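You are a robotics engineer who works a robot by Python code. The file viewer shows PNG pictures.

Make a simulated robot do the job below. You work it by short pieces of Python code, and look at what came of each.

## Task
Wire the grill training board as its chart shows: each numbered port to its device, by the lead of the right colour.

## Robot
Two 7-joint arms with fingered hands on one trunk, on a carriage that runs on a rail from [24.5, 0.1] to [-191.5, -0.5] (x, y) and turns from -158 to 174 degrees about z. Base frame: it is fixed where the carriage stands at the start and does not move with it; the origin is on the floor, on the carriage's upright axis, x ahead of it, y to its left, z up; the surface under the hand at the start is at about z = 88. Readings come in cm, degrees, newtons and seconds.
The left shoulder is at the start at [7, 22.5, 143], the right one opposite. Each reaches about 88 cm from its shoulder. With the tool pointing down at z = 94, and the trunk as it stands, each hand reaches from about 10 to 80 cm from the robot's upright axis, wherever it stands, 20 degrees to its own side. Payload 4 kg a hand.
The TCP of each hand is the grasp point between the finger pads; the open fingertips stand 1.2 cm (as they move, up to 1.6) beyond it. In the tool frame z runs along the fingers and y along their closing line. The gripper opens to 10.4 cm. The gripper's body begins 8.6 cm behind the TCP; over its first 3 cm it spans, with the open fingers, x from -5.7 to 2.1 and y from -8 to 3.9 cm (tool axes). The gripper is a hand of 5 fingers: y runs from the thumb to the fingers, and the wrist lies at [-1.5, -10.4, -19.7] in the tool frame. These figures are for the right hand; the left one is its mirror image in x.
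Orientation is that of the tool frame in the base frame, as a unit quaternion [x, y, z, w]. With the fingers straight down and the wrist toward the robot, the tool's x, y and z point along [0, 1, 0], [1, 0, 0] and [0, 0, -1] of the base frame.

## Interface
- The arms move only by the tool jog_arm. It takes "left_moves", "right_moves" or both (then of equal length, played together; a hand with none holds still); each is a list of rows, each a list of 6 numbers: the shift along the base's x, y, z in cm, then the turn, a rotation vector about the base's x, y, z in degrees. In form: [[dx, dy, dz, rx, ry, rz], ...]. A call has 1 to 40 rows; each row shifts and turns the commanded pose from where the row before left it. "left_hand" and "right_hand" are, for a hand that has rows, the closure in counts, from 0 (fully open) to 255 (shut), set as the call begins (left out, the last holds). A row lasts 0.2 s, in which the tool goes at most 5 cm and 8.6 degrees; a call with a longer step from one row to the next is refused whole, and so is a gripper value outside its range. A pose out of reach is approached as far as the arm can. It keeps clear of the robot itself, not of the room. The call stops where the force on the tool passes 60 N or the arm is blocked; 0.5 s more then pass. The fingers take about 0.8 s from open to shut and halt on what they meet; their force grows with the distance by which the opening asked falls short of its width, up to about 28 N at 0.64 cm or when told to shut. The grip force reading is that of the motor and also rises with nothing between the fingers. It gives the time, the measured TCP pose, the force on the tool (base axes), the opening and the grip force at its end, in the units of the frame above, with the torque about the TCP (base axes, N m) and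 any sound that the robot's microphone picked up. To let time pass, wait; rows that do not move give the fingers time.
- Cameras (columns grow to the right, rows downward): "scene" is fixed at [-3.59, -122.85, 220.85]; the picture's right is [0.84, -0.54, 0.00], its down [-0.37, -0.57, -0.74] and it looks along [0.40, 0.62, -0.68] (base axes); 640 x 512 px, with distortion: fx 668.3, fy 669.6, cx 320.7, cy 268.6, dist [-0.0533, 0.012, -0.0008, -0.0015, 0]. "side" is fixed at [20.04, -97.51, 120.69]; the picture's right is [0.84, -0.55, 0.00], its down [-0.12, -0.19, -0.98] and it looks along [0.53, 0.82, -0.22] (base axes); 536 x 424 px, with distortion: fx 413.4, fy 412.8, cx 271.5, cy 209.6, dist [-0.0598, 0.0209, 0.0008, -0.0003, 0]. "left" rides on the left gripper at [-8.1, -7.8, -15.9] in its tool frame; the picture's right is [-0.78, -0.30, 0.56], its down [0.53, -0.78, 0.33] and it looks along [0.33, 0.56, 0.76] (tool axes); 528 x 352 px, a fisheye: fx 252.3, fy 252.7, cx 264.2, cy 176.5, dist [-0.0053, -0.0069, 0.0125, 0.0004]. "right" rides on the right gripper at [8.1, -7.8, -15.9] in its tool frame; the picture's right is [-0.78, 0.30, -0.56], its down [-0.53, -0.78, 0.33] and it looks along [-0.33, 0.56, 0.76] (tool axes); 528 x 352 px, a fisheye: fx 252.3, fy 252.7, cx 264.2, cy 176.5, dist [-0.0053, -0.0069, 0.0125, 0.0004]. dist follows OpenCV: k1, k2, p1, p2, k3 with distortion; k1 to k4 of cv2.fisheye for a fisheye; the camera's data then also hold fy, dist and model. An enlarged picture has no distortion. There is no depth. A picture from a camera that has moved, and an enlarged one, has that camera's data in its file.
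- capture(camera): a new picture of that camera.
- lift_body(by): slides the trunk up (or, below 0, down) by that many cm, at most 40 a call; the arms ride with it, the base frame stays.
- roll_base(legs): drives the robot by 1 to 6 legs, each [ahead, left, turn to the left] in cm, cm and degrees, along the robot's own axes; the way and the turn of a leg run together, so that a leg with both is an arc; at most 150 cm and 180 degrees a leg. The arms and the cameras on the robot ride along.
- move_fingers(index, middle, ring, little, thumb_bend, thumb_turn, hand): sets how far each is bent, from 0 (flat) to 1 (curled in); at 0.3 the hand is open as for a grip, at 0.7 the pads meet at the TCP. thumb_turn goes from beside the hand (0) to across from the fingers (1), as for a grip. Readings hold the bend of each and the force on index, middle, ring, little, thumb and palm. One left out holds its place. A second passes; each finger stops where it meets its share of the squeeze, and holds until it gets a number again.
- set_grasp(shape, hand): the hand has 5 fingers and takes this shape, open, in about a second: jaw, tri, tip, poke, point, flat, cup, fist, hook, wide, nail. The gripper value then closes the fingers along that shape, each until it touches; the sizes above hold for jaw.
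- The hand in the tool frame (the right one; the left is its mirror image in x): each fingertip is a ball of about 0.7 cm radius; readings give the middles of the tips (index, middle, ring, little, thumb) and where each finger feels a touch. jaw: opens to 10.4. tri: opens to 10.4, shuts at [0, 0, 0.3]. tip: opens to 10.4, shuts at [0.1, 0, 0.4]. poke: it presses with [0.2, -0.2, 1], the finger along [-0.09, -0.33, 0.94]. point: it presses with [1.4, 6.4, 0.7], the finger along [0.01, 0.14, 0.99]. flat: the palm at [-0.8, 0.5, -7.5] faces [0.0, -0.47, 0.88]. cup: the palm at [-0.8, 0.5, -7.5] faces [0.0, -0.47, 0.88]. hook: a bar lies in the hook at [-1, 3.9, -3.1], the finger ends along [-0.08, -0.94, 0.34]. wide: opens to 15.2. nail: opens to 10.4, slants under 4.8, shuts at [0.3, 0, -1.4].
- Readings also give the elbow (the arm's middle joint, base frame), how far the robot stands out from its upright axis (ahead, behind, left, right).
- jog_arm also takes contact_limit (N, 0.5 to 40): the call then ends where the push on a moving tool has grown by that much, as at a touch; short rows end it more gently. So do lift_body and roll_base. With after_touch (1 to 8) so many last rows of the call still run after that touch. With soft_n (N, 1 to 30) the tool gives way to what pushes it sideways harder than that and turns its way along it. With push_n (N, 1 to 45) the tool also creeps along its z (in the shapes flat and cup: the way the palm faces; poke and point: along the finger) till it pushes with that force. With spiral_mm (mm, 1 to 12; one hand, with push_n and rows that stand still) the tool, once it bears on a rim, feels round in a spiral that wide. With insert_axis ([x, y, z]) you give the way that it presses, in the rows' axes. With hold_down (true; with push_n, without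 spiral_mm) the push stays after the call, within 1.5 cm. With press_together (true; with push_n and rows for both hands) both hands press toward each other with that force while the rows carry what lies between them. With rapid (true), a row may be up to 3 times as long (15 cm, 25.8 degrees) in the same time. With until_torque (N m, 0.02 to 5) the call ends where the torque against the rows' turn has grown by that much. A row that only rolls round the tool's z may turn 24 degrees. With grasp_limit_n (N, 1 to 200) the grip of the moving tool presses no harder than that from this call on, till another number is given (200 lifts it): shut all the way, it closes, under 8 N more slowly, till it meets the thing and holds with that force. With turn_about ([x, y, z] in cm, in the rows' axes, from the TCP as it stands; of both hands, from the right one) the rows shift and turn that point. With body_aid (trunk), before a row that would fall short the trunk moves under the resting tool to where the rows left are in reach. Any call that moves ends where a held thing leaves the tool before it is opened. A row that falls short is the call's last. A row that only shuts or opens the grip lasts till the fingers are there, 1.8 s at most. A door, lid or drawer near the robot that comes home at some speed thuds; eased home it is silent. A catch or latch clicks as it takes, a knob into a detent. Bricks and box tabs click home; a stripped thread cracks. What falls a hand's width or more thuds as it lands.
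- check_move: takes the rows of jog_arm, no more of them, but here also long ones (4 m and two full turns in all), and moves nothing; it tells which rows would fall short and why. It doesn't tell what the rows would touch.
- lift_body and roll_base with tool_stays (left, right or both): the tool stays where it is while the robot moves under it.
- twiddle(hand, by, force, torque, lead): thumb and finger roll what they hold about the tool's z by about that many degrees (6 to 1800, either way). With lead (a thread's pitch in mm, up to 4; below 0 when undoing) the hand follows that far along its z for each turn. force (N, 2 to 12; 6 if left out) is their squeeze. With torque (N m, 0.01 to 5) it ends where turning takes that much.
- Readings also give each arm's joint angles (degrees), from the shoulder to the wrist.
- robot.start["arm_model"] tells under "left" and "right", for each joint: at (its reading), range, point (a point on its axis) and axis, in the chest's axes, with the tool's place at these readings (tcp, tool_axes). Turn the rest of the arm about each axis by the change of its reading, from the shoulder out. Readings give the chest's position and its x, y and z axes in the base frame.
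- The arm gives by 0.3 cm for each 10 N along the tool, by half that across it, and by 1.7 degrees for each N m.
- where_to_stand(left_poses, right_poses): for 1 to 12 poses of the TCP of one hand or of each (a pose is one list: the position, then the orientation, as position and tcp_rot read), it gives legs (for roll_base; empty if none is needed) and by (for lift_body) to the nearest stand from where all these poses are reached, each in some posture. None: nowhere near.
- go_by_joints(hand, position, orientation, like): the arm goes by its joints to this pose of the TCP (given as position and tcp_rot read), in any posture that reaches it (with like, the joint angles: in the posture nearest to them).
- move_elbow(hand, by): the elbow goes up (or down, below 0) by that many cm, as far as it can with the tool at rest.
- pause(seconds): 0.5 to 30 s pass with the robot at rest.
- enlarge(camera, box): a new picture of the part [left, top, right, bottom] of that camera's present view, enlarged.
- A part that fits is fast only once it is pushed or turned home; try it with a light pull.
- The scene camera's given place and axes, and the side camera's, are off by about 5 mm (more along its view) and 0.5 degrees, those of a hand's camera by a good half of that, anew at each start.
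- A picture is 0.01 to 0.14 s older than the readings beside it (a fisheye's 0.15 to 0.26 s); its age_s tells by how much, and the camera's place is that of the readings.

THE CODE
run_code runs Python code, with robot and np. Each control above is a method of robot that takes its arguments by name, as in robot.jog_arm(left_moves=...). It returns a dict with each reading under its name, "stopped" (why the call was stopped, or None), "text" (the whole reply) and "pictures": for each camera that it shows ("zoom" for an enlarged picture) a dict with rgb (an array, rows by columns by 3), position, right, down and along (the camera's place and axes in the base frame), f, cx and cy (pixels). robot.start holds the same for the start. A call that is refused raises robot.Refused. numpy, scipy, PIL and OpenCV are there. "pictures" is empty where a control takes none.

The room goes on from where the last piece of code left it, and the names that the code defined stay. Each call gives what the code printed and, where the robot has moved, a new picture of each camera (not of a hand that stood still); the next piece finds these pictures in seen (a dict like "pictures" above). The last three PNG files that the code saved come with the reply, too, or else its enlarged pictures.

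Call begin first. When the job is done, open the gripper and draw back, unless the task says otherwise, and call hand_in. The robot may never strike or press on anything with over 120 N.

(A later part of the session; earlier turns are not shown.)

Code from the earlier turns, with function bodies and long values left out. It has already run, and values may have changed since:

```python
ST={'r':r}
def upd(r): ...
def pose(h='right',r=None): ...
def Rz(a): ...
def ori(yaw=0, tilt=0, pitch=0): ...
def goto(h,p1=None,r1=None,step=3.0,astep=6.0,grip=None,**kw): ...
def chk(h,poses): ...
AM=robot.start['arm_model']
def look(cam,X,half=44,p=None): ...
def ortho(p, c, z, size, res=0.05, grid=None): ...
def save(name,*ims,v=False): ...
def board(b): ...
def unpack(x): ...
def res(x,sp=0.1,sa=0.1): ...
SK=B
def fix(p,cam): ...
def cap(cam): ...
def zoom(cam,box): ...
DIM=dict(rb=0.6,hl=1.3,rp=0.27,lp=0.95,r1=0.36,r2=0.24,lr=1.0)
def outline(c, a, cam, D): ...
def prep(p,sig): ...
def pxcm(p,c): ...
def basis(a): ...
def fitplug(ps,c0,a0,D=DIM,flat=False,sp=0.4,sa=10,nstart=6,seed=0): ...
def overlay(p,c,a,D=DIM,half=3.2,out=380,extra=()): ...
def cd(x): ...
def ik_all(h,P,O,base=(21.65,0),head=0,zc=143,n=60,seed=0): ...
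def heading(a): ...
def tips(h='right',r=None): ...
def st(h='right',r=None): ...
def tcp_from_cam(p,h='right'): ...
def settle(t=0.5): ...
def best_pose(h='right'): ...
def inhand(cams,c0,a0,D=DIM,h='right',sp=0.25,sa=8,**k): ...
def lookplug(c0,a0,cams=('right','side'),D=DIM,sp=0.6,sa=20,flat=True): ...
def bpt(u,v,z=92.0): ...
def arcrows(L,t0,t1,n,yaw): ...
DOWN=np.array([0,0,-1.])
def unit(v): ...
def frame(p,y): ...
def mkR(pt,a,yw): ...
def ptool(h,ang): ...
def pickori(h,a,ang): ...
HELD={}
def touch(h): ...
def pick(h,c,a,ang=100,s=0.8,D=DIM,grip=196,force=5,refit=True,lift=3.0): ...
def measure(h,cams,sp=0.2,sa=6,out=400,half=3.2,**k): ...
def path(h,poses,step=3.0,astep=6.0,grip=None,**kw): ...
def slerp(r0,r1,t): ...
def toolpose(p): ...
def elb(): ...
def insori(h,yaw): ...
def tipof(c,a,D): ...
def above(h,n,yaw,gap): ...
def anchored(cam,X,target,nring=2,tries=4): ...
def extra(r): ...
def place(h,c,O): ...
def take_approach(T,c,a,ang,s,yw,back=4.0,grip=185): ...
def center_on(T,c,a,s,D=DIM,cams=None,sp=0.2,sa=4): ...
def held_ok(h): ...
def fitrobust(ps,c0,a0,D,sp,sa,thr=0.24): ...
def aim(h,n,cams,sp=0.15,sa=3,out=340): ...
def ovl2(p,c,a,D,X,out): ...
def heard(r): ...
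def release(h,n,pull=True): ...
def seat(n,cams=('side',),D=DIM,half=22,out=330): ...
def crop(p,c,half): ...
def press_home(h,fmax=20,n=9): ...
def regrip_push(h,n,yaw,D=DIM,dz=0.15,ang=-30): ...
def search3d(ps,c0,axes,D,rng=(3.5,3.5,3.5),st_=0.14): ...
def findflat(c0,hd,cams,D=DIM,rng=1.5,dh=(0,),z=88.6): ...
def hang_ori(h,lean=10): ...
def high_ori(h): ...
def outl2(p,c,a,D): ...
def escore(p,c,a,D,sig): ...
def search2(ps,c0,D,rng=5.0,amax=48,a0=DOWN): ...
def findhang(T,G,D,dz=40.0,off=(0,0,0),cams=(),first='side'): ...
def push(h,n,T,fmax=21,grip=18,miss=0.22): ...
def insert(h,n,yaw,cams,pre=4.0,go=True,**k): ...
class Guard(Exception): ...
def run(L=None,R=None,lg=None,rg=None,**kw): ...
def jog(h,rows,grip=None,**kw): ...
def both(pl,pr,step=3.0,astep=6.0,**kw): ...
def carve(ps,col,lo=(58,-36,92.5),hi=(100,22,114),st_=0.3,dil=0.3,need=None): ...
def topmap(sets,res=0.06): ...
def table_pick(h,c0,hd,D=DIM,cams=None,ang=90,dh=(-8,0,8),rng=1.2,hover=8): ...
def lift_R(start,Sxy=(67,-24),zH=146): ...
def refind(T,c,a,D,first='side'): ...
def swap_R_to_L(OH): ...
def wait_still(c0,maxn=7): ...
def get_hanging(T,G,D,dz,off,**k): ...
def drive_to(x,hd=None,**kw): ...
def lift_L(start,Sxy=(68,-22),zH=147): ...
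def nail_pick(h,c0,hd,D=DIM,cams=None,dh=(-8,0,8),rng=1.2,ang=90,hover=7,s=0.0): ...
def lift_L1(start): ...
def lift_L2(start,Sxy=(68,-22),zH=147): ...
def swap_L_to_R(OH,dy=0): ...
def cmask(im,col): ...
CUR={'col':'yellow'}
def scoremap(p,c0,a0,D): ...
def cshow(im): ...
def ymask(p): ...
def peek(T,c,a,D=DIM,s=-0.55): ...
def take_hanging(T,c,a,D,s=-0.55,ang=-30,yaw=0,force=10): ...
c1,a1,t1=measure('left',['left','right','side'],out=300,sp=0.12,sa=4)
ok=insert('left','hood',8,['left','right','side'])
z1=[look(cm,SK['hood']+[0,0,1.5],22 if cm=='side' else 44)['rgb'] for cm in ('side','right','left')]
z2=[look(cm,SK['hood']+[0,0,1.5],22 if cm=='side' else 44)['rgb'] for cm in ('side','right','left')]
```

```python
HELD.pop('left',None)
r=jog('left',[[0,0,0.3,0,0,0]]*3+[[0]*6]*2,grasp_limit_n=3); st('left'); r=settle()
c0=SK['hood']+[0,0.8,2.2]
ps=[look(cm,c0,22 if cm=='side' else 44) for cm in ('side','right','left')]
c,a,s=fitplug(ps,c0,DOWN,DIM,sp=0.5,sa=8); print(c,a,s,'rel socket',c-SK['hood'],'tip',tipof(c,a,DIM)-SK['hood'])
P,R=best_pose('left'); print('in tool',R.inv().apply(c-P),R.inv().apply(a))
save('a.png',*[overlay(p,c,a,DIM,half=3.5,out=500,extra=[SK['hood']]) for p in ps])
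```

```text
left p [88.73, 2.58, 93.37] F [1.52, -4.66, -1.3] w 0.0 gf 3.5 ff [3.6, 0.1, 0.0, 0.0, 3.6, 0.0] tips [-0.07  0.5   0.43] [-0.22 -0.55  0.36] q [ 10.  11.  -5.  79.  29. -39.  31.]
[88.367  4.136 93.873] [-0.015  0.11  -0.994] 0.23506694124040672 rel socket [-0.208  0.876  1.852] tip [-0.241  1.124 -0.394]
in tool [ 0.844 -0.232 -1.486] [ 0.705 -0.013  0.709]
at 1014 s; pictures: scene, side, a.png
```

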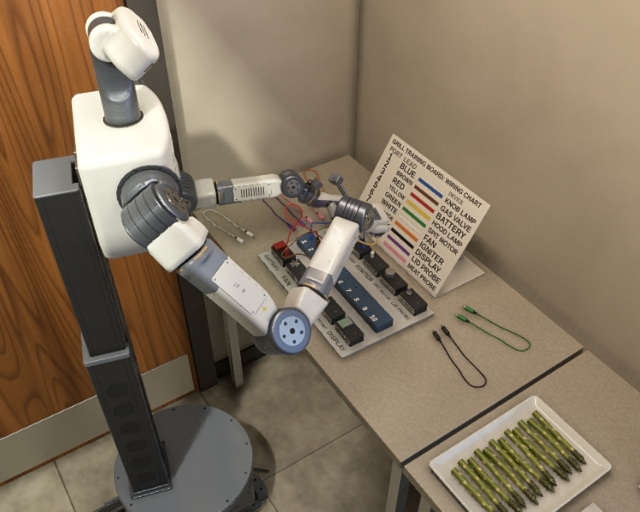

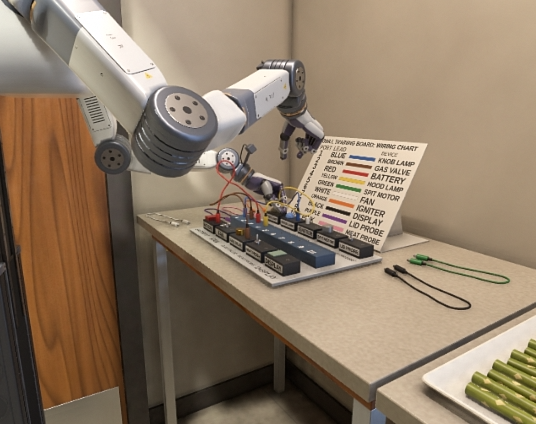

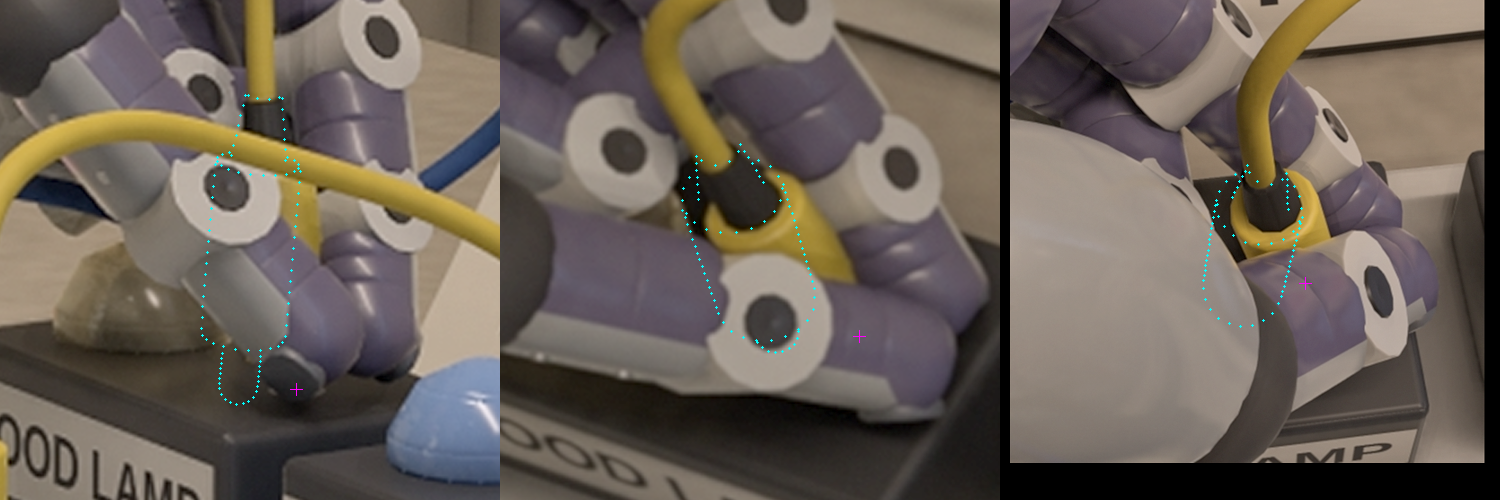

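```python
for i in range(3):
    F=np.array(ST['r']['left_mean force'])
    if np.hypot(F[0],F[1])<1.2: break
    r=jog('left',[[F[0]*0.045,F[1]*0.045,0,0,0,0]]+[[0]*6]*2); print(r['left_mean force'])
r=jog('left',[[0]*6]*3,grip=225); st('left'); r=settle()
c0=SK['hood']+[0,0,1.6]
ps=[look(cm,c0,22 if cm=='side' else 44) for cm in ('side','right','left')]
c,a,s=fitplug(ps,c0,DOWN,DIM,sp=0.3,sa=8); print(c,a,s,'rel socket',c-SK['hood'],'tip',tipof(c,a,DIM)-SK['hood'])
save('a.png',*[overlay(p,c,a,DIM,half=3.5,out=500,extra=[SK['hood']]) for p in ps])
```

```text
[0.47, -2.87, -1.09]
[-0.54, -2.09, -1.94]
[-0.32, -1.23, -1.19]
left p [88.9, 2.42, 93.37] F [-0.24, -0.25, -0.2] w 1.31 gf 0.0 ff [0.0, 0.0, 0.1, 0.0, 0.1, 0.0] tips [-0.14  1.32  0.42] [-0.05 -1.42  0.33] q [ 11.  12.  -6.  79.  28. -38.  32.]
[88.486  3.367 93.763] [-0.006 -0.095 -0.995] 0.43582114755174584 rel socket [-0.089  0.106  1.743] tip [-0.103 -0.108 -0.507]
at 1018 s; pictures: scene, left, side, a.png
```

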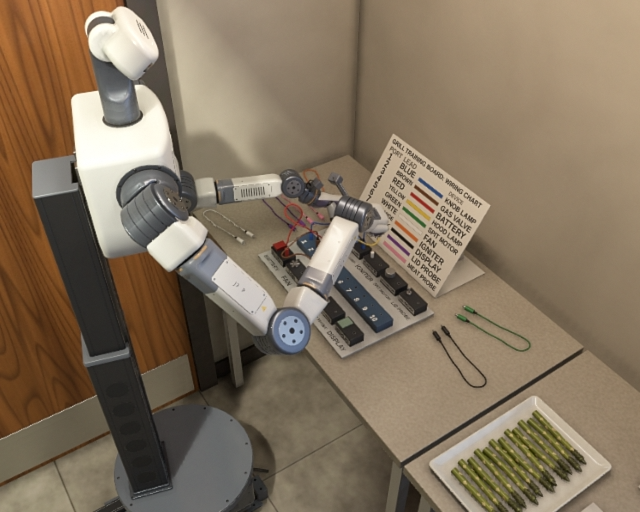

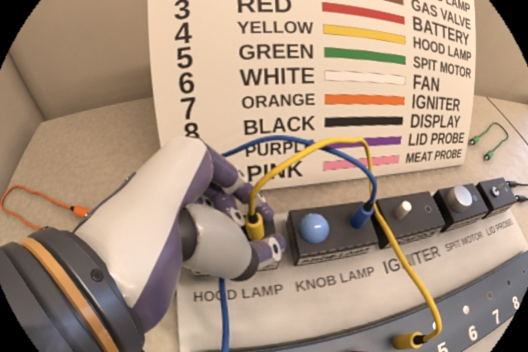

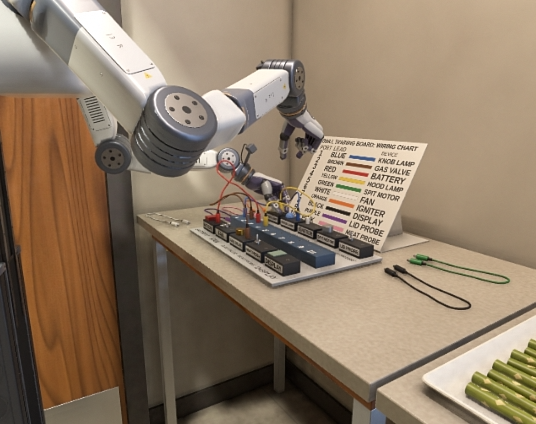

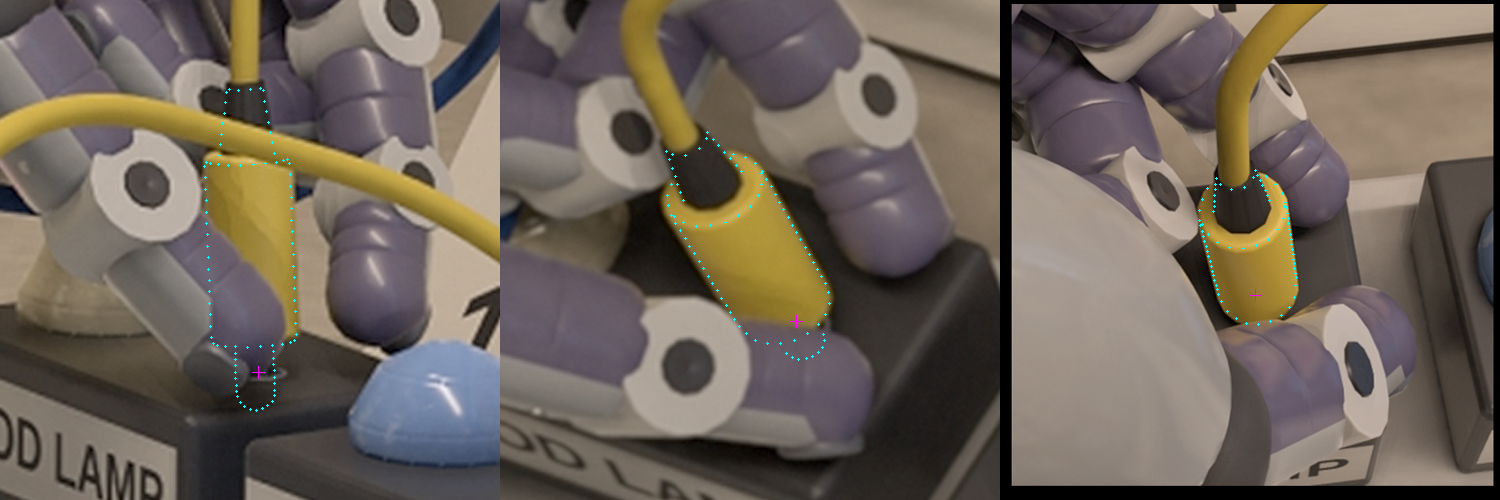

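```python
h='left'; n='hood'
r=jog(h,[[0]*6]*2,grip=205)
P,O,u=take_approach(h,c,DOWN,-30,-0.55,Rz(8).apply([1,0,0]))
r=goto(h,P-0.3*u+[0,0,0.2],O,step=0.5,astep=3,contact_limit=3); r=settle(); st(h)
c2,a2,e,t=center_on(h,c,a,-0.55,DIM,cams=['right','side'],sp=0.12,sa=3)
r=jog(h,[list(e)+[0,0,0]]+[[0]*6]*2); r=settle()
c2,a2,e,t=center_on(h,c2,a2,-0.55,DIM,cams=['right','side'],sp=0.12,sa=3); print('outward',e@u)
save('a.png',*t)
```

```text
left p [88.23, 3.85, 94.89] F [-0.16, 0.04, 0.03] w 2.16 gf 0.0 ff [0.1, 0.1, 0.1, 0.0, 0.0, 0.0] tips [-0.01  1.74  0.37] [ 0.02 -1.77  0.26] q [ 11.  12.  -6.  85.  18. -48.  36.]
center: plug [88.56   3.484 93.764] [-0.021 -0.102 -0.995] score 0.55 err [ 0.21  -0.255 -0.282]
center: plug [88.467  3.386 93.77 ] [-0.013 -0.102 -0.995] score 0.55 err [-0.136 -0.008  0.169]
outward -0.01132538214589351
at 1022 s; pictures: scene, left, side, a.png
```

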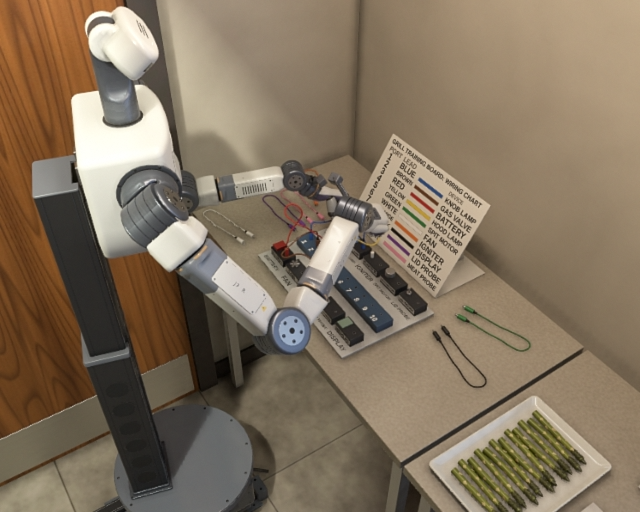

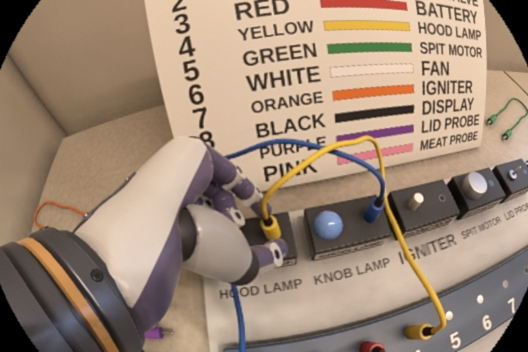

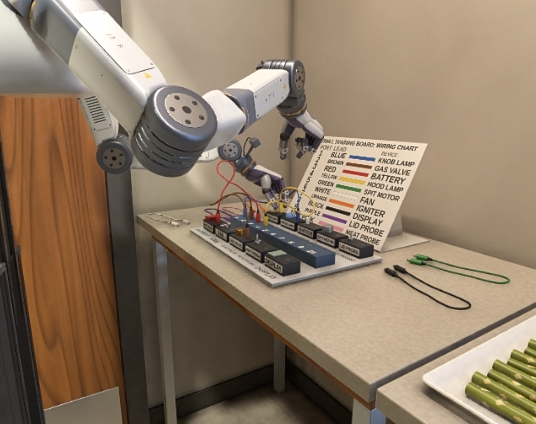

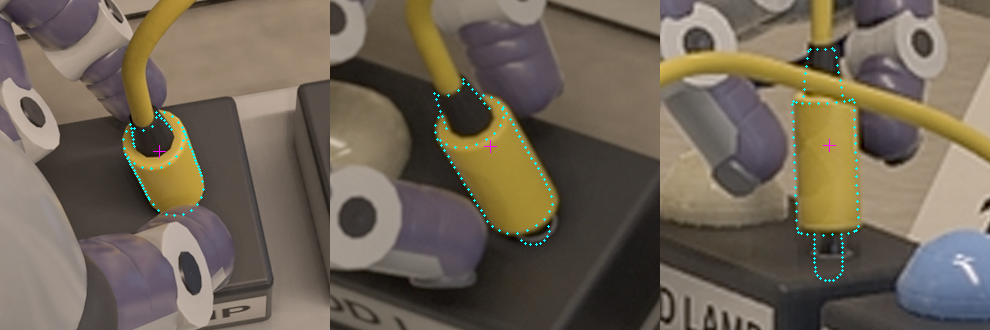

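```python
r=jog(h,[[-0.08,0,0.1,0,0,0]]+[[0]*6]*2)
r=jog(h,[[0]*6]*6,grip=255,grasp_limit_n=3); r=jog(h,[[0]*6]*3,grip=255,grasp_limit_n=12); st(h); print(touch(h))
r=jog(h,[[0.03,-0.22,0,0,0,0]]+[[0]*6]*3); r=settle(); st(h); print(touch(h))
c2,a2,e,t=center_on(h,c2,a2,-0.55,DIM,cams=['right','side'],sp=0.12,sa=3); print('outward',e@u)
save('a.png',*t)
```

```text
left p [88.44, 3.56, 94.65] F [0.41, 0.3, 0.15] w 0.86 gf 11.2 ff [8.4, 0.0, 0.0, 0.0, 8.0, 0.0] tips [-0.14  1.15  0.41] [-0.02 -0.98  0.33] q [ 11.  11.  -6.  84.  18. -48.  36.]
[[-0.1, 0.88, 0.36], None, None, None, [-0.15, -0.37, 0.33]]
left p [88.56, 3.44, 94.67] F [0.14, 0.95, -0.08] w 1.03 gf 12.5 ff [10.4, 0.0, 0.0, 0.0, 10.2, 0.0] tips [-0.25  1.08  0.4 ] [ 0.05 -1.    0.18] q [ 11.  11.  -6.  84.  17. -48.  37.]
[[-0.21, 0.78, 0.39], None, None, None, [-0.16, -0.41, 0.33]]
center: plug [88.49   3.193 93.785] [ 0.003  0.013 -1.   ] score 0.46 err [-0.055 -0.136  0.13 ]
outward 0.12738643172574637
at 1027 s; pictures: scene, left, side, a.png
```

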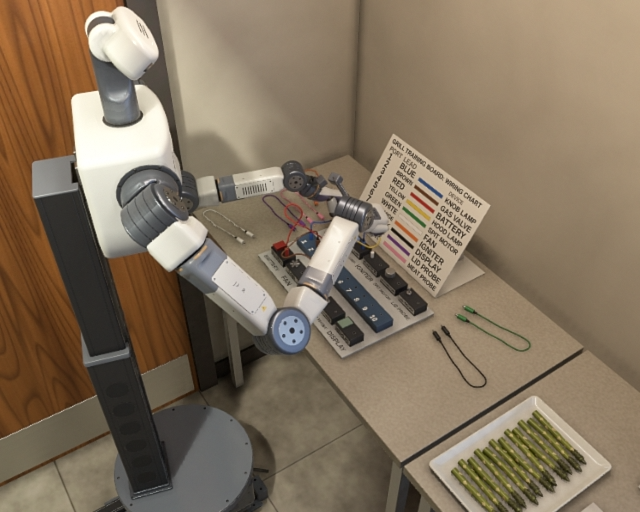

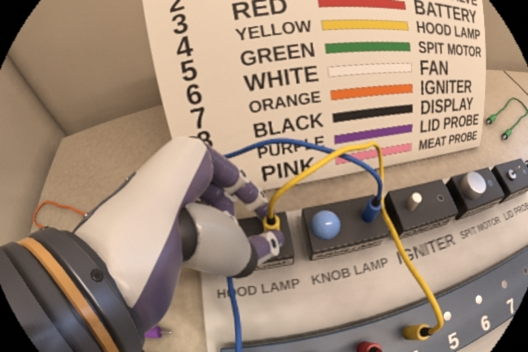

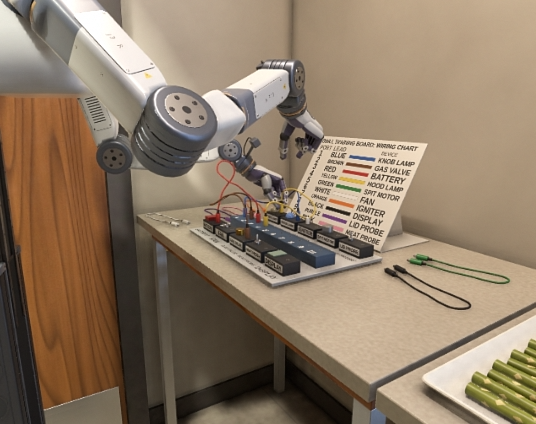

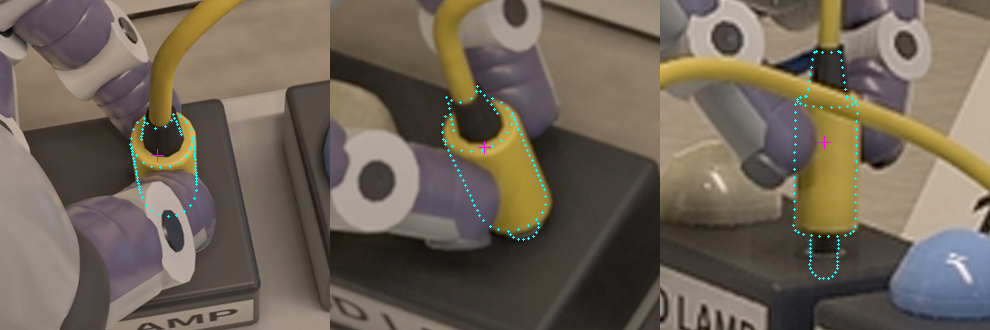

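```python
def press2(h,fmax=18,n=12,after=16,dz=0.2):
    log=[]; z0=pose(h)[0][2]; snap=False
    for i in range(n):
        F=np.array(ST['r'].get(h+'_mean force',ST['r'][h+'_contact_force']))
        if F[2]>(after if snap else fmax): break
        lat=F[:2]*0.04 if np.hypot(F[0],F[1])>1.0 else np.zeros(2)
        r=jog(h,[[lat[0],lat[1],-dz,0,0,0]]+[[0]*6]*2); F=r[h+'_mean force']; hd=heard(r); f=np.array(r[h+'_fingertips'])
        snap=snap or any('snap' in x for x in hd)
        log.append('%.2f:%.1f(%.1f,%.1f)[%.2f,%.2f]%s'%(z0-pose(h)[0][2],F[2],F[0],F[1],f[0,0],f[4,0],'*'+hd[0][7:] if hd else ''))
        if r['stopped'] or np.hypot(F[0],F[1])>5: break
    print(' '.join(log)); return snap
r=jog(h,[[0]*6]*3,grip=255,grasp_limit_n=17); st(h)
s_=press2(h); print(s_); st(h); print(touch(h)); r=settle()
ps=[look(cm,SK[n]+[0,0,1.5],22 if cm=='side' else 44) for cm in ('side','right','left')]
c3,a3,s=fitplug(ps,SK[n]+[0,0,1.45],DOWN,DIM,sp=0.2,sa=4); print(c3-SK[n],a3,s)
save('a.png',*[overlay(p,c3,a3,DIM,half=3.5,out=400) for p in ps])
```

```text
left p [88.56, 3.5, 94.64] F [-0.29, 0.48, 0.72] w 0.8 gf 16.8 ff [14.1, 0.0, 0.0, 0.0, 15.2, 0.1] tips [-0.91  1.02  0.36] [-0.36 -0.95  0.32] q [ 11.  11.  -6.  84.  18. -48.  37.]
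-0.04:2.7(1.3,0.7)[-0.19,-0.35] 0.14:4.1(1.4,0.6)[-0.31,-0.36] 0.27:6.8(1.8,0.9)[-0.08,-0.47] 0.30:9.4(0.8,0.6)[-0.08,-0.47] 0.28:11.6(0.9,0.2)[-0.08,-0.37] 0.38:12.9(0.1,0.0)[-0.07,-0.41] 0.79:13.3(-0.4,-0.5)[-0.07,-0.11]*snap 0.81:12.9(-1.0,0.3)[-0.07,-0.11] 0.82:15.6(-1.8,0.6)[-0.07,-0.11] 0.87:18.0(-1.9,1.2)[-0.07,-0.16]
True
left p [88.73, 3.51, 93.77] F [-1.9, 1.2, 17.96] w 1.22 gf 17.7 ff [17.4, 0.1, 0.0, 0.0, 19.5, 0.0] tips [-0.07  0.98  0.24] [-0.16 -1.07  0.17] q [ 12.  13.  -9.  81.  19. -44.  38.]
[[-0.11, 0.66, 0.22], None, None, None, [-0.23, -0.61, 0.3]]
[ 0.043 -0.081  1.312] [ 0.018  0.014 -1.   ] 0.3376377776699882
at 1037 s; pictures: scene, left, side, a.png
```

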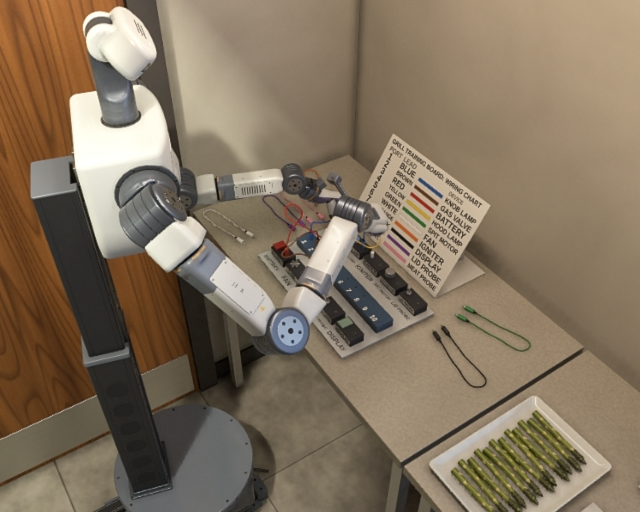

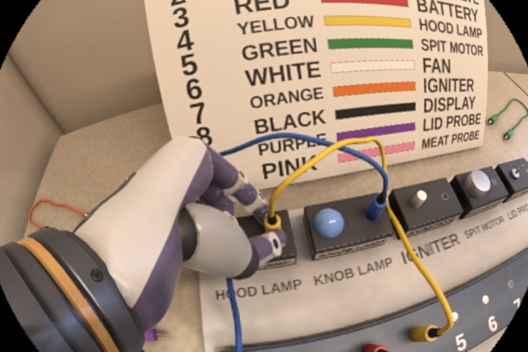

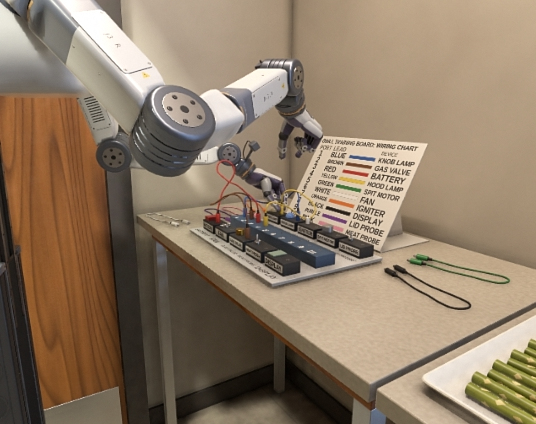

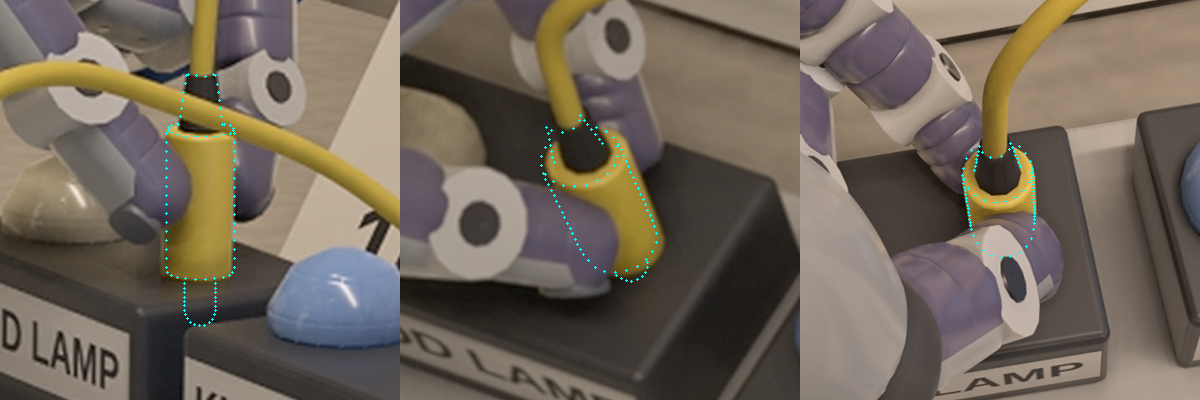

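```python
release(h,n,pull=False)
r=path('left',[(pose('left')[0]+[-1,3,6],pose('left')[1]),([80,12,116],ori(0,-30))],grip=180); r=settle(); elb()
t=seat('hood',('side','right'))+seat(4,('side','right')); save('a.png',*t)
save('b.png',look('right',[84,-5,96],70)['rgb'],look('side',[84,-5,98],60)['rgb'],look('left',[84,-5,96],90)['rgb'])
```

```text
pull [0.42, -0.61, 1.0] []
left p [88.06, 7.96, 98.76] F [0.2, -0.6, -0.5] w 2.34 gf 0.0 ff [0.0, 0.0, 0.0, 0.0, 0.0, 0.0] tips [-0.06  1.68  0.43] [-0.01 -1.77  0.16] q [  9.  19.  -6.  92.  24. -53.  38.]
elbows L [46.07, 29.21, 111.53] R [40.24, -41.57, 118.75] out [62.4, 232.2, 40.4, 74.7] qL [  8.  19.  13. 124.  36. -89.  31.]
seat hood off [-0.004 -0.062 -0.013] axis [-0.026 -0.02  -0.999] 0.54
seat 4 off [-0.035 -0.096 -0.013] axis [-0.029 -0.04  -0.999] 0.54
at 1051 s; pictures: scene, left, side, a.png, b.png
```

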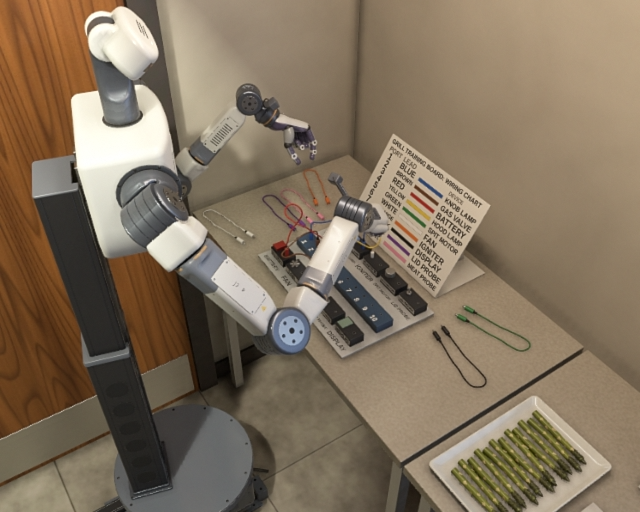

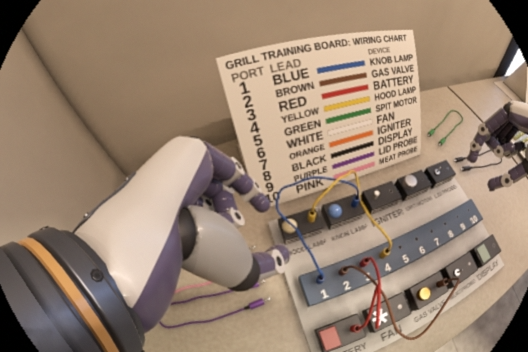

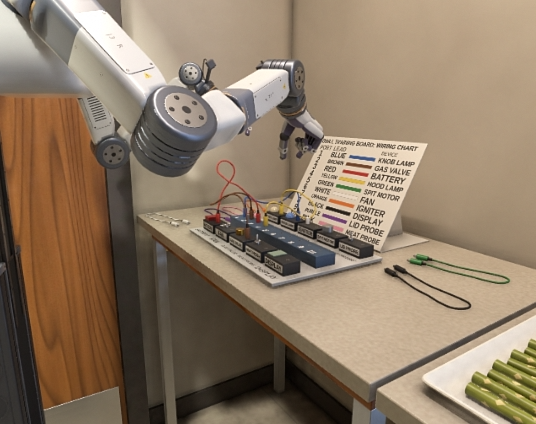

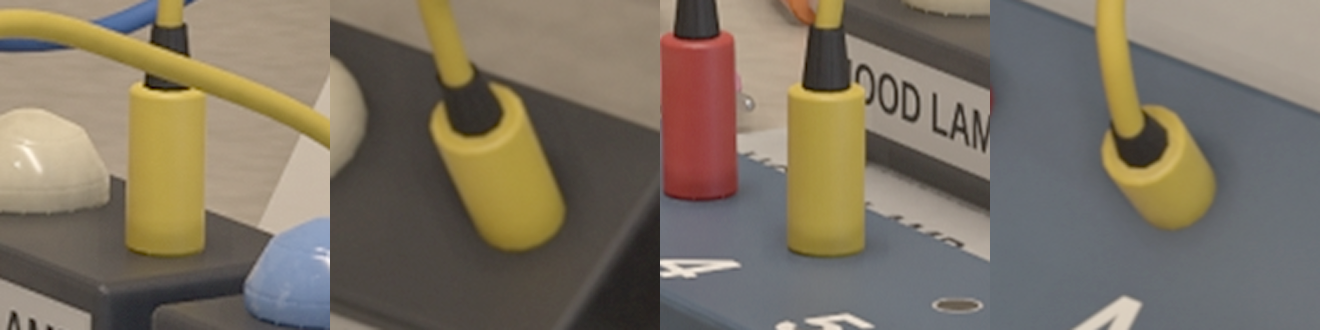

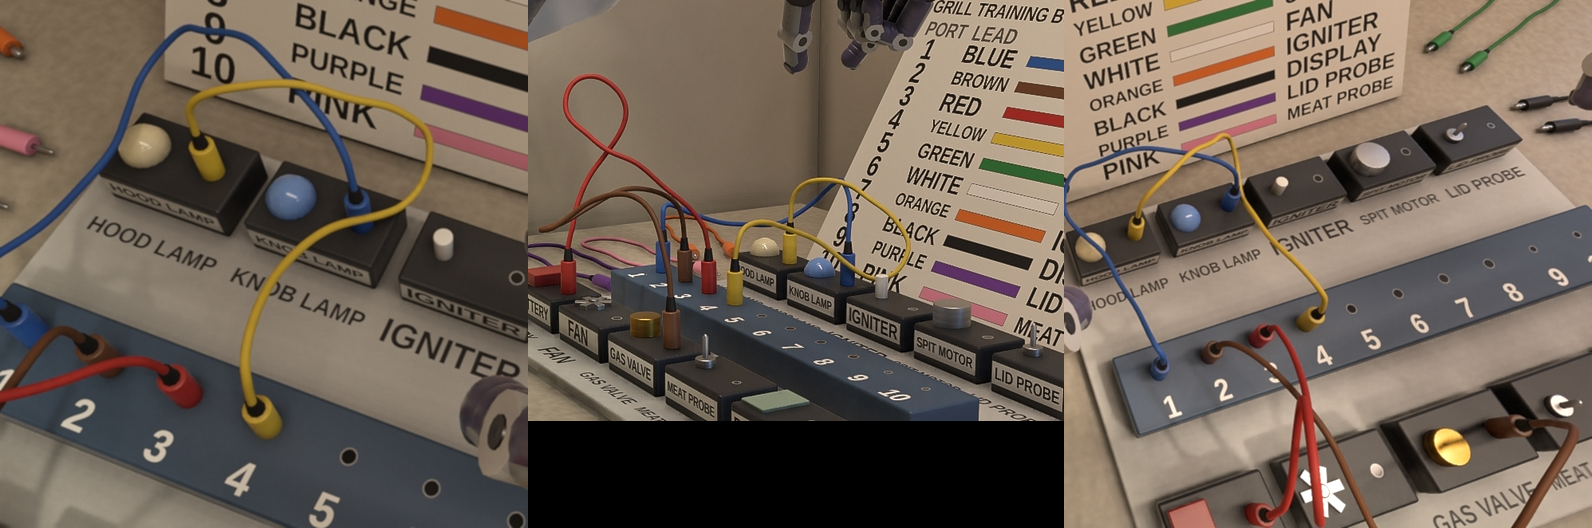

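```python
CUR['col']='green'
r=both(([72,-10,118],ori(0,-30)),([84,-40,108],ori(0,0)),step=3); r=settle(); elb()
p=cap('right'); im=ortho(look('right',[95,-45,88],110),[95,-45],88.5,(30,36),res=0.06,grid=5); save('a.png',im)
O=pickori('right',Rz(105).apply([1,0,0]),90)
print(robot.where_to_stand(right_poses=[[96.5,-40,90]+list(O.as_quat())])['text'])
print(chk('right',[([96.5,-40,90],O)])['text'])
```

```text
elbows L [51.67, 22.65, 112.52] R [42.03, -46.55, 124.71] out [73.3, 232.2, 35.9, 74.7] qL [ 22.  13. -33. 128.   8. -94.  67.]
legs: [[0.0, 0.0, 60.0]]
by: -30.0
right hand would fall short: row 1 (row 1: the arm is stretched; short by 8.0 cm and 5.0 degrees; the last pose is in reach with the trunk moved by -25.0 cm; with body_aid the robot looks for a place from which the rows are in reach)
right fingertips at the last pose, as now bent (base frame): [[98.7, -39.5, 89.6], [96.5, -41.0, 94.7], [96.6, -42.6, 95.6], [96.7, -43.7, 96.2], [94.4, -40.6, 89.7]]
at 1056 s; pictures: scene, right, left, side, a.png
```

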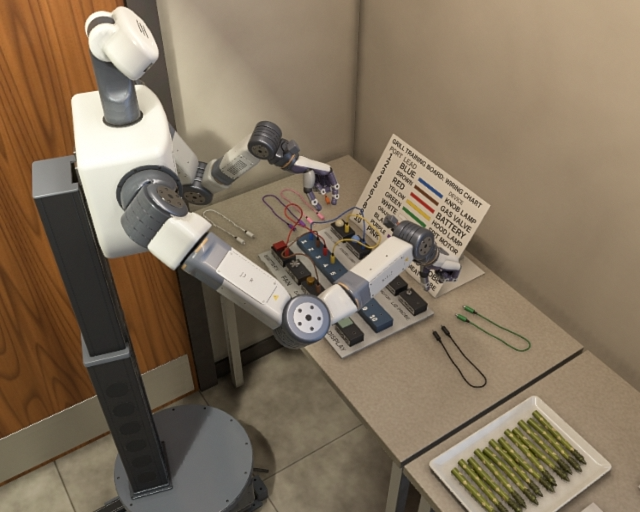

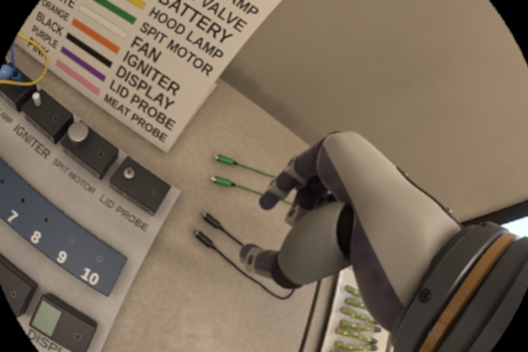

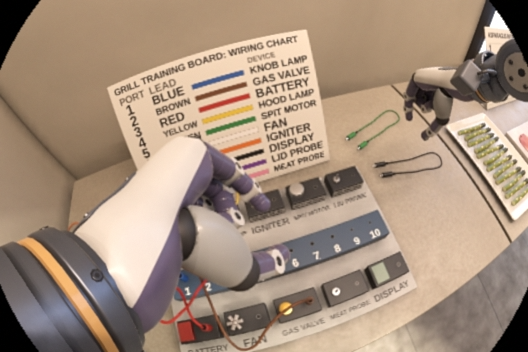

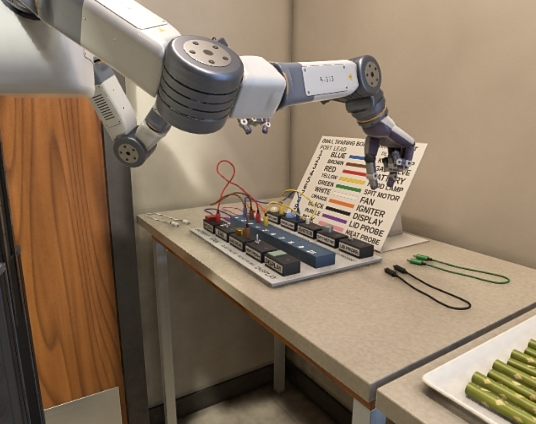

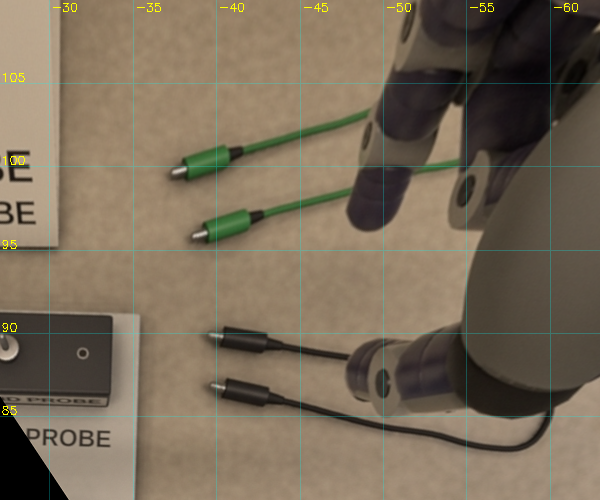

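```python
print(AM['left']['range'])
for pt in (25,-25): print(pt,ori(0,-30,pt).apply([0,0,1]))
pt=25 if ori(0,-30,25).apply([0,0,1])[0]>0 else -25
r=both(([73,-24,131],ori(-15,-30,pt)),([76,-50,122],ori(-15,0,pt)),step=3); elb()
```

```text
[[-66.0, 170.0], [-23.0, 147.0], [-147.0, 147.0], [2.0, 144.0], [-164.0, 164.0], [-115.0, 115.0], [-172.0, 172.0]]
25 [ 0.366 -0.5   -0.785]
-25 [-0.366 -0.5   -0.785]
elbows L [63.41, 16.21, 122.52] R [28.19, -53.77, 127.45] out [66.9, 232.2, 33.7, 74.7] qL [ 50.   9. -54. 118.   6. -83.  72.]
at 1061 s; pictures: scene, right, left, side
```

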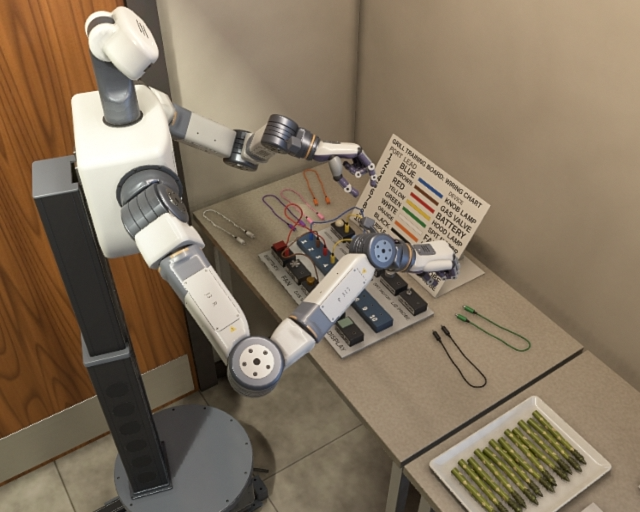

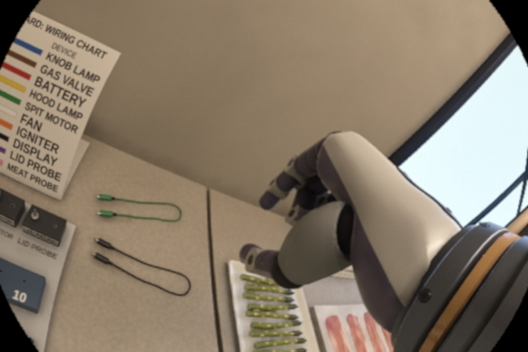

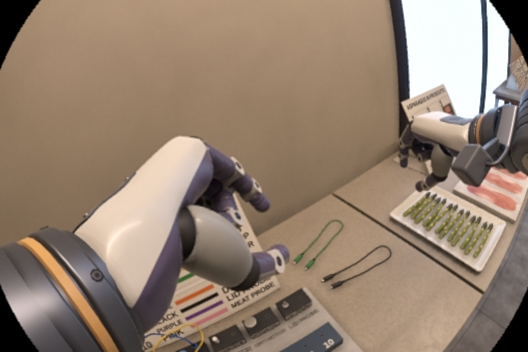

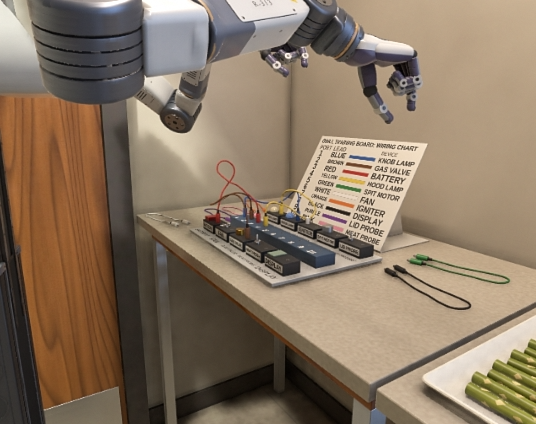

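```python
drive_to(23.9,0); elb()
r=upd(robot.lift_body(by=-14)); print(r['stopped'],r['chest position']); elb(); st('left'); st('right')
O=pickori('right',Rz(105).apply([1,0,0]),90)
print(chk('right',[([96.5,-43,96],O),([96.5,-40.7,89],O)])['text'])
```

```text
base [23.37, 0.17, 0.0] None L [77.55, -10.29, 130.96] R [87.26, -34.45, 121.94] [57.39, 26.07, 122.32]
elbows L [57.39, 26.07, 122.32] R [42.3, -50.88, 127.94] out [66.8, 237.3, 33.6, 59.0] qL [ 50.   9. -54. 118.   6. -83.  72.]
None [23.73, 0.0, 128.85]
elbows L [57.48, 26.24, 108.29] R [42.47, -50.51, 114.02] out [66.8, 237.3, 33.6, 58.9] qL [ 50.   9. -54. 118.   6. -83.  72.]
left p [77.6, -10.33, 117.1] F [-1.1, 0.3, 0.8] w 3.26 gf 0.0 ff [0.0, 0.0, 0.0, 0.1, 0.0, 0.0] tips [-0.11  2.2   0.41] [ 0.05 -2.32  0.3 ] q [ 50.   9. -54. 118.   6. -83.  72.]
right p [87.41, -34.42, 108.23] F [0.4, 0.7, 0.0] w 3.07 gf 0.0 ff [0.1, 0.1, 0.0, 0.1, 0.0, 0.1] tips [-0.01  2.12  0.46] [ 0.02 -2.23  0.24] q [ 31.  58. -27. 109.  31. -53.  39.]
every row is in reach
right fingertips at the last pose, as now bent (base frame): [[98.7, -40.0, 88.4], [96.4, -41.6, 93.5], [96.5, -43.2, 94.4], [96.6, -44.3, 95.0], [94.3, -41.2, 88.6]]
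at 1064 s; pictures: scene, right, left, side
```

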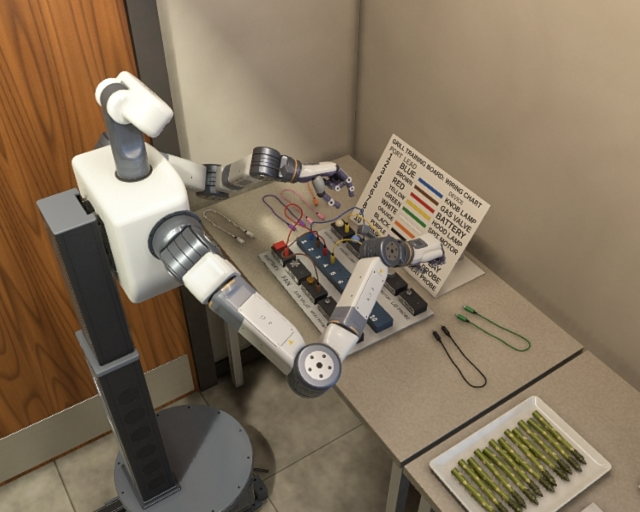

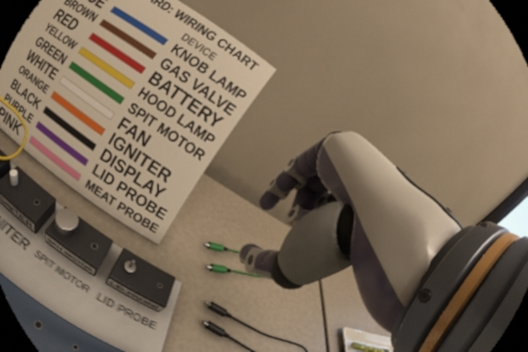

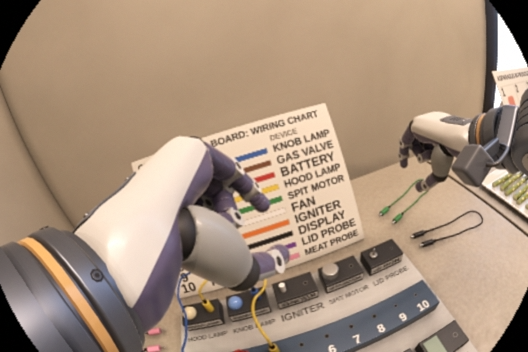

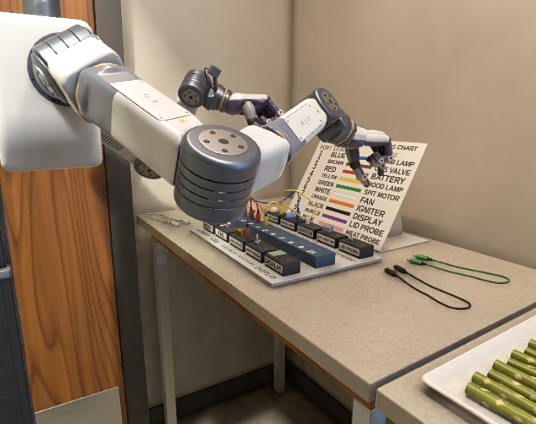

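```python
ok=nail_pick('right',np.array([96.5,-40.7]),105,DIM); print(ok); elb()
```

```text
plug [ 96.2   -40.711  88.6  ] heading 109.6 score 0.44
tips [ 0.19  1.83 -1.37] [ 0.22 -2.01 -1.51] 2.3
refit [ 96.227 -40.569  88.6  ] 0.39 [ 0.086  0.011 -2.487]
STOPPED: stopped in row 7 (right hand): the force on the tool changed by as much as was asked; the commanded pose now l
right p [96.41, -40.85, 87.29] F [-0.1, 0.3, 0.6] w 2.31 gf 0.0 ff [0.9, 0.0, 0.1, 0.0, 0.0, 0.1] tips [ 0.19  1.83 -1.37] [ 0.22 -2.01 -1.51] q [ 56.  31. -38.  31.  71. -50. -40.]
right p [96.38, -40.88, 87.27] F [0.35, -0.08, 2.4] w 2.32 gf 0.0 ff [2.9, 0.0, 0.0, 0.0, 0.6, 0.0] tips [ 0.19  1.83 -1.37] [ 0.22 -2.01 -1.51] q [ 56.  31. -38.  31.  71. -50. -40.]
right p [96.39, -40.85, 87.41] F [0.73, 0.11, 2.55] w 0.83 gf 5.2 ff [5.8, 0.0, 0.1, 0.1, 3.5, 0.0] tips [ 0.26  1.   -1.4 ] [ 0.28 -1.35 -1.49] q [ 56.  31. -38.  31.  71. -50. -40.]
[[0.51, 0.73, -1.13], None, None, None, [0.22, -0.73, -1.47]]
right p [96.53, -40.69, 90.4] F [0.05, -0.21, -0.17] w 0.74 gf 5.4 ff [4.9, 0.1, 0.0, 0.1, 5.1, 0.0] tips [ 0.37  1.09 -1.39] [ 0.31 -1.29 -1.51] q [ 56.  34. -38.  38.  69. -53. -34.]
[[0.45, 0.47, -1.3], None, None, None, [0.27, -0.67, -1.45]]
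plug [ 95.997 -40.492  91.627] [-0.359  0.933 -0.001] score 0.46 [0.45] in tool [ 0.364 -0.327 -1.22 ] [ 1.    -0.024  0.003] angle 89.8
True
elbows L [57.55, 26.27, 108.23] R [55.82, -40.58, 113.89] out [77.6, 237.3, 33.6, 51.3] qL [ 50.   9. -54. 118.   6. -83.  72.]
at 1080 s; pictures: scene, right, side, a.png
```

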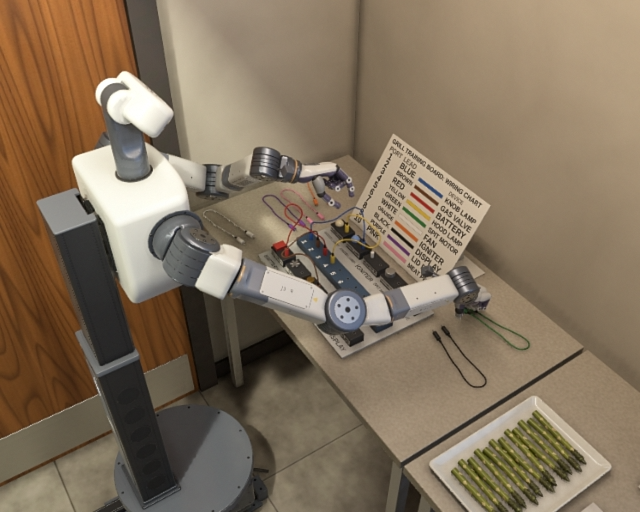

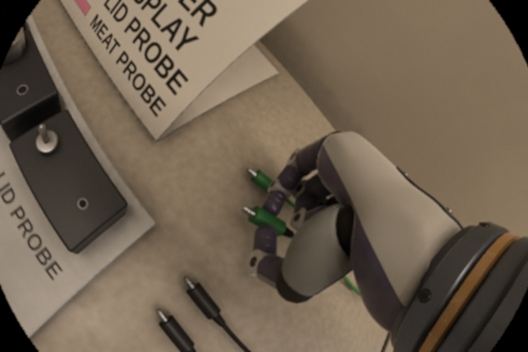

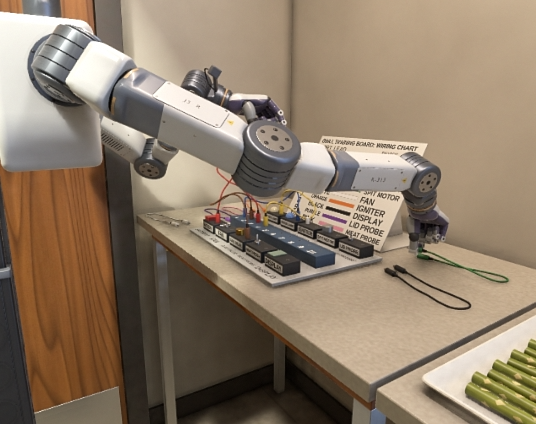

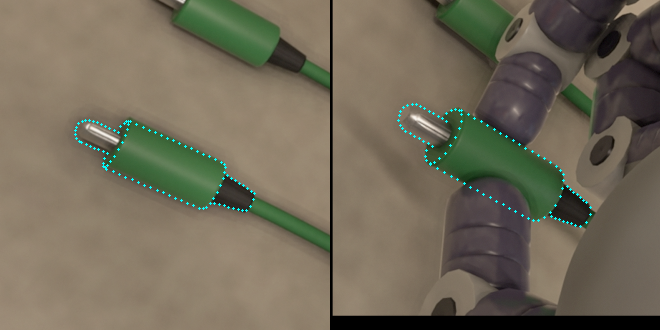

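```python
OH=hang_ori('right'); O0=pose('right')[1]
r=path('right',[([95,-45,103],slerp(O0,OH,0.3))],step=2.0,astep=5); print(touch('right'))
r=upd(robot.lift_body(by=14)); print(r['stopped'],r['chest position']); st('right')
print(chk('right',[([93,-44,132],slerp(O0,OH,0.85)),([90,-42,146],OH)])['text'])
r=path('right',[([93,-44,132],slerp(O0,OH,0.85)),([90,-42,146],OH)],step=2.0,astep=5); r=settle(); st('right'); print(touch('right')); elb()
```

```text
[[0.37, 0.49, -1.3], None, None, None, [0.31, -0.71, -1.39]]
None [23.97, 0.1, 142.61]
right p [94.82, -45.11, 116.9] F [0.0, 0.0, -0.1] w 0.74 gf 5.3 ff [5.0, 0.0, 0.0, 0.1, 5.1, 0.0] tips [ 0.4   0.89 -1.4 ] [ 0.31 -1.29 -1.51] q [ 72.  37. -30.  19.  82. -74. -39.]
right hand would fall short: row 1 (row 1: the arm is stretched; short by 12.7 cm and 38.0 degrees; another posture of the arm reaches the last pose; with body_aid the robot looks for a place from which the rows are in reach)
right fingertips at the last pose, as now bent (base frame): [[91.0, -43.3, 146.7], [89.8, -47.8, 146.3], [89.5, -48.7, 144.8], [89.4, -49.4, 143.7], [88.8, -43.4, 146.7]]
path residual [  4.35  -2.73 -26.  ] 48.8
right p [94.35, -44.73, 119.99] F [0.35, -0.18, 0.18] w 0.74 gf 4.4 ff [4.9, 0.1, 0.1, 0.1, 5.1, 0.0] tips [ 0.4   0.89 -1.4 ] [ 0.31 -1.29 -1.51] q [ 81.  34. -17.   2.  72. -78. -43.]
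[[0.4, 0.46, -1.28], None, None, None, [0.29, -0.65, -1.32]]
elbows L [57.51, 26.36, 122.0] R [59.76, -40.57, 140.51] out [75.8, 237.3, 33.6, 65.3] qL [ 51.   9. -54. 118.   7. -83.  72.]
at 1086 s; pictures: scene, right, left, side
```

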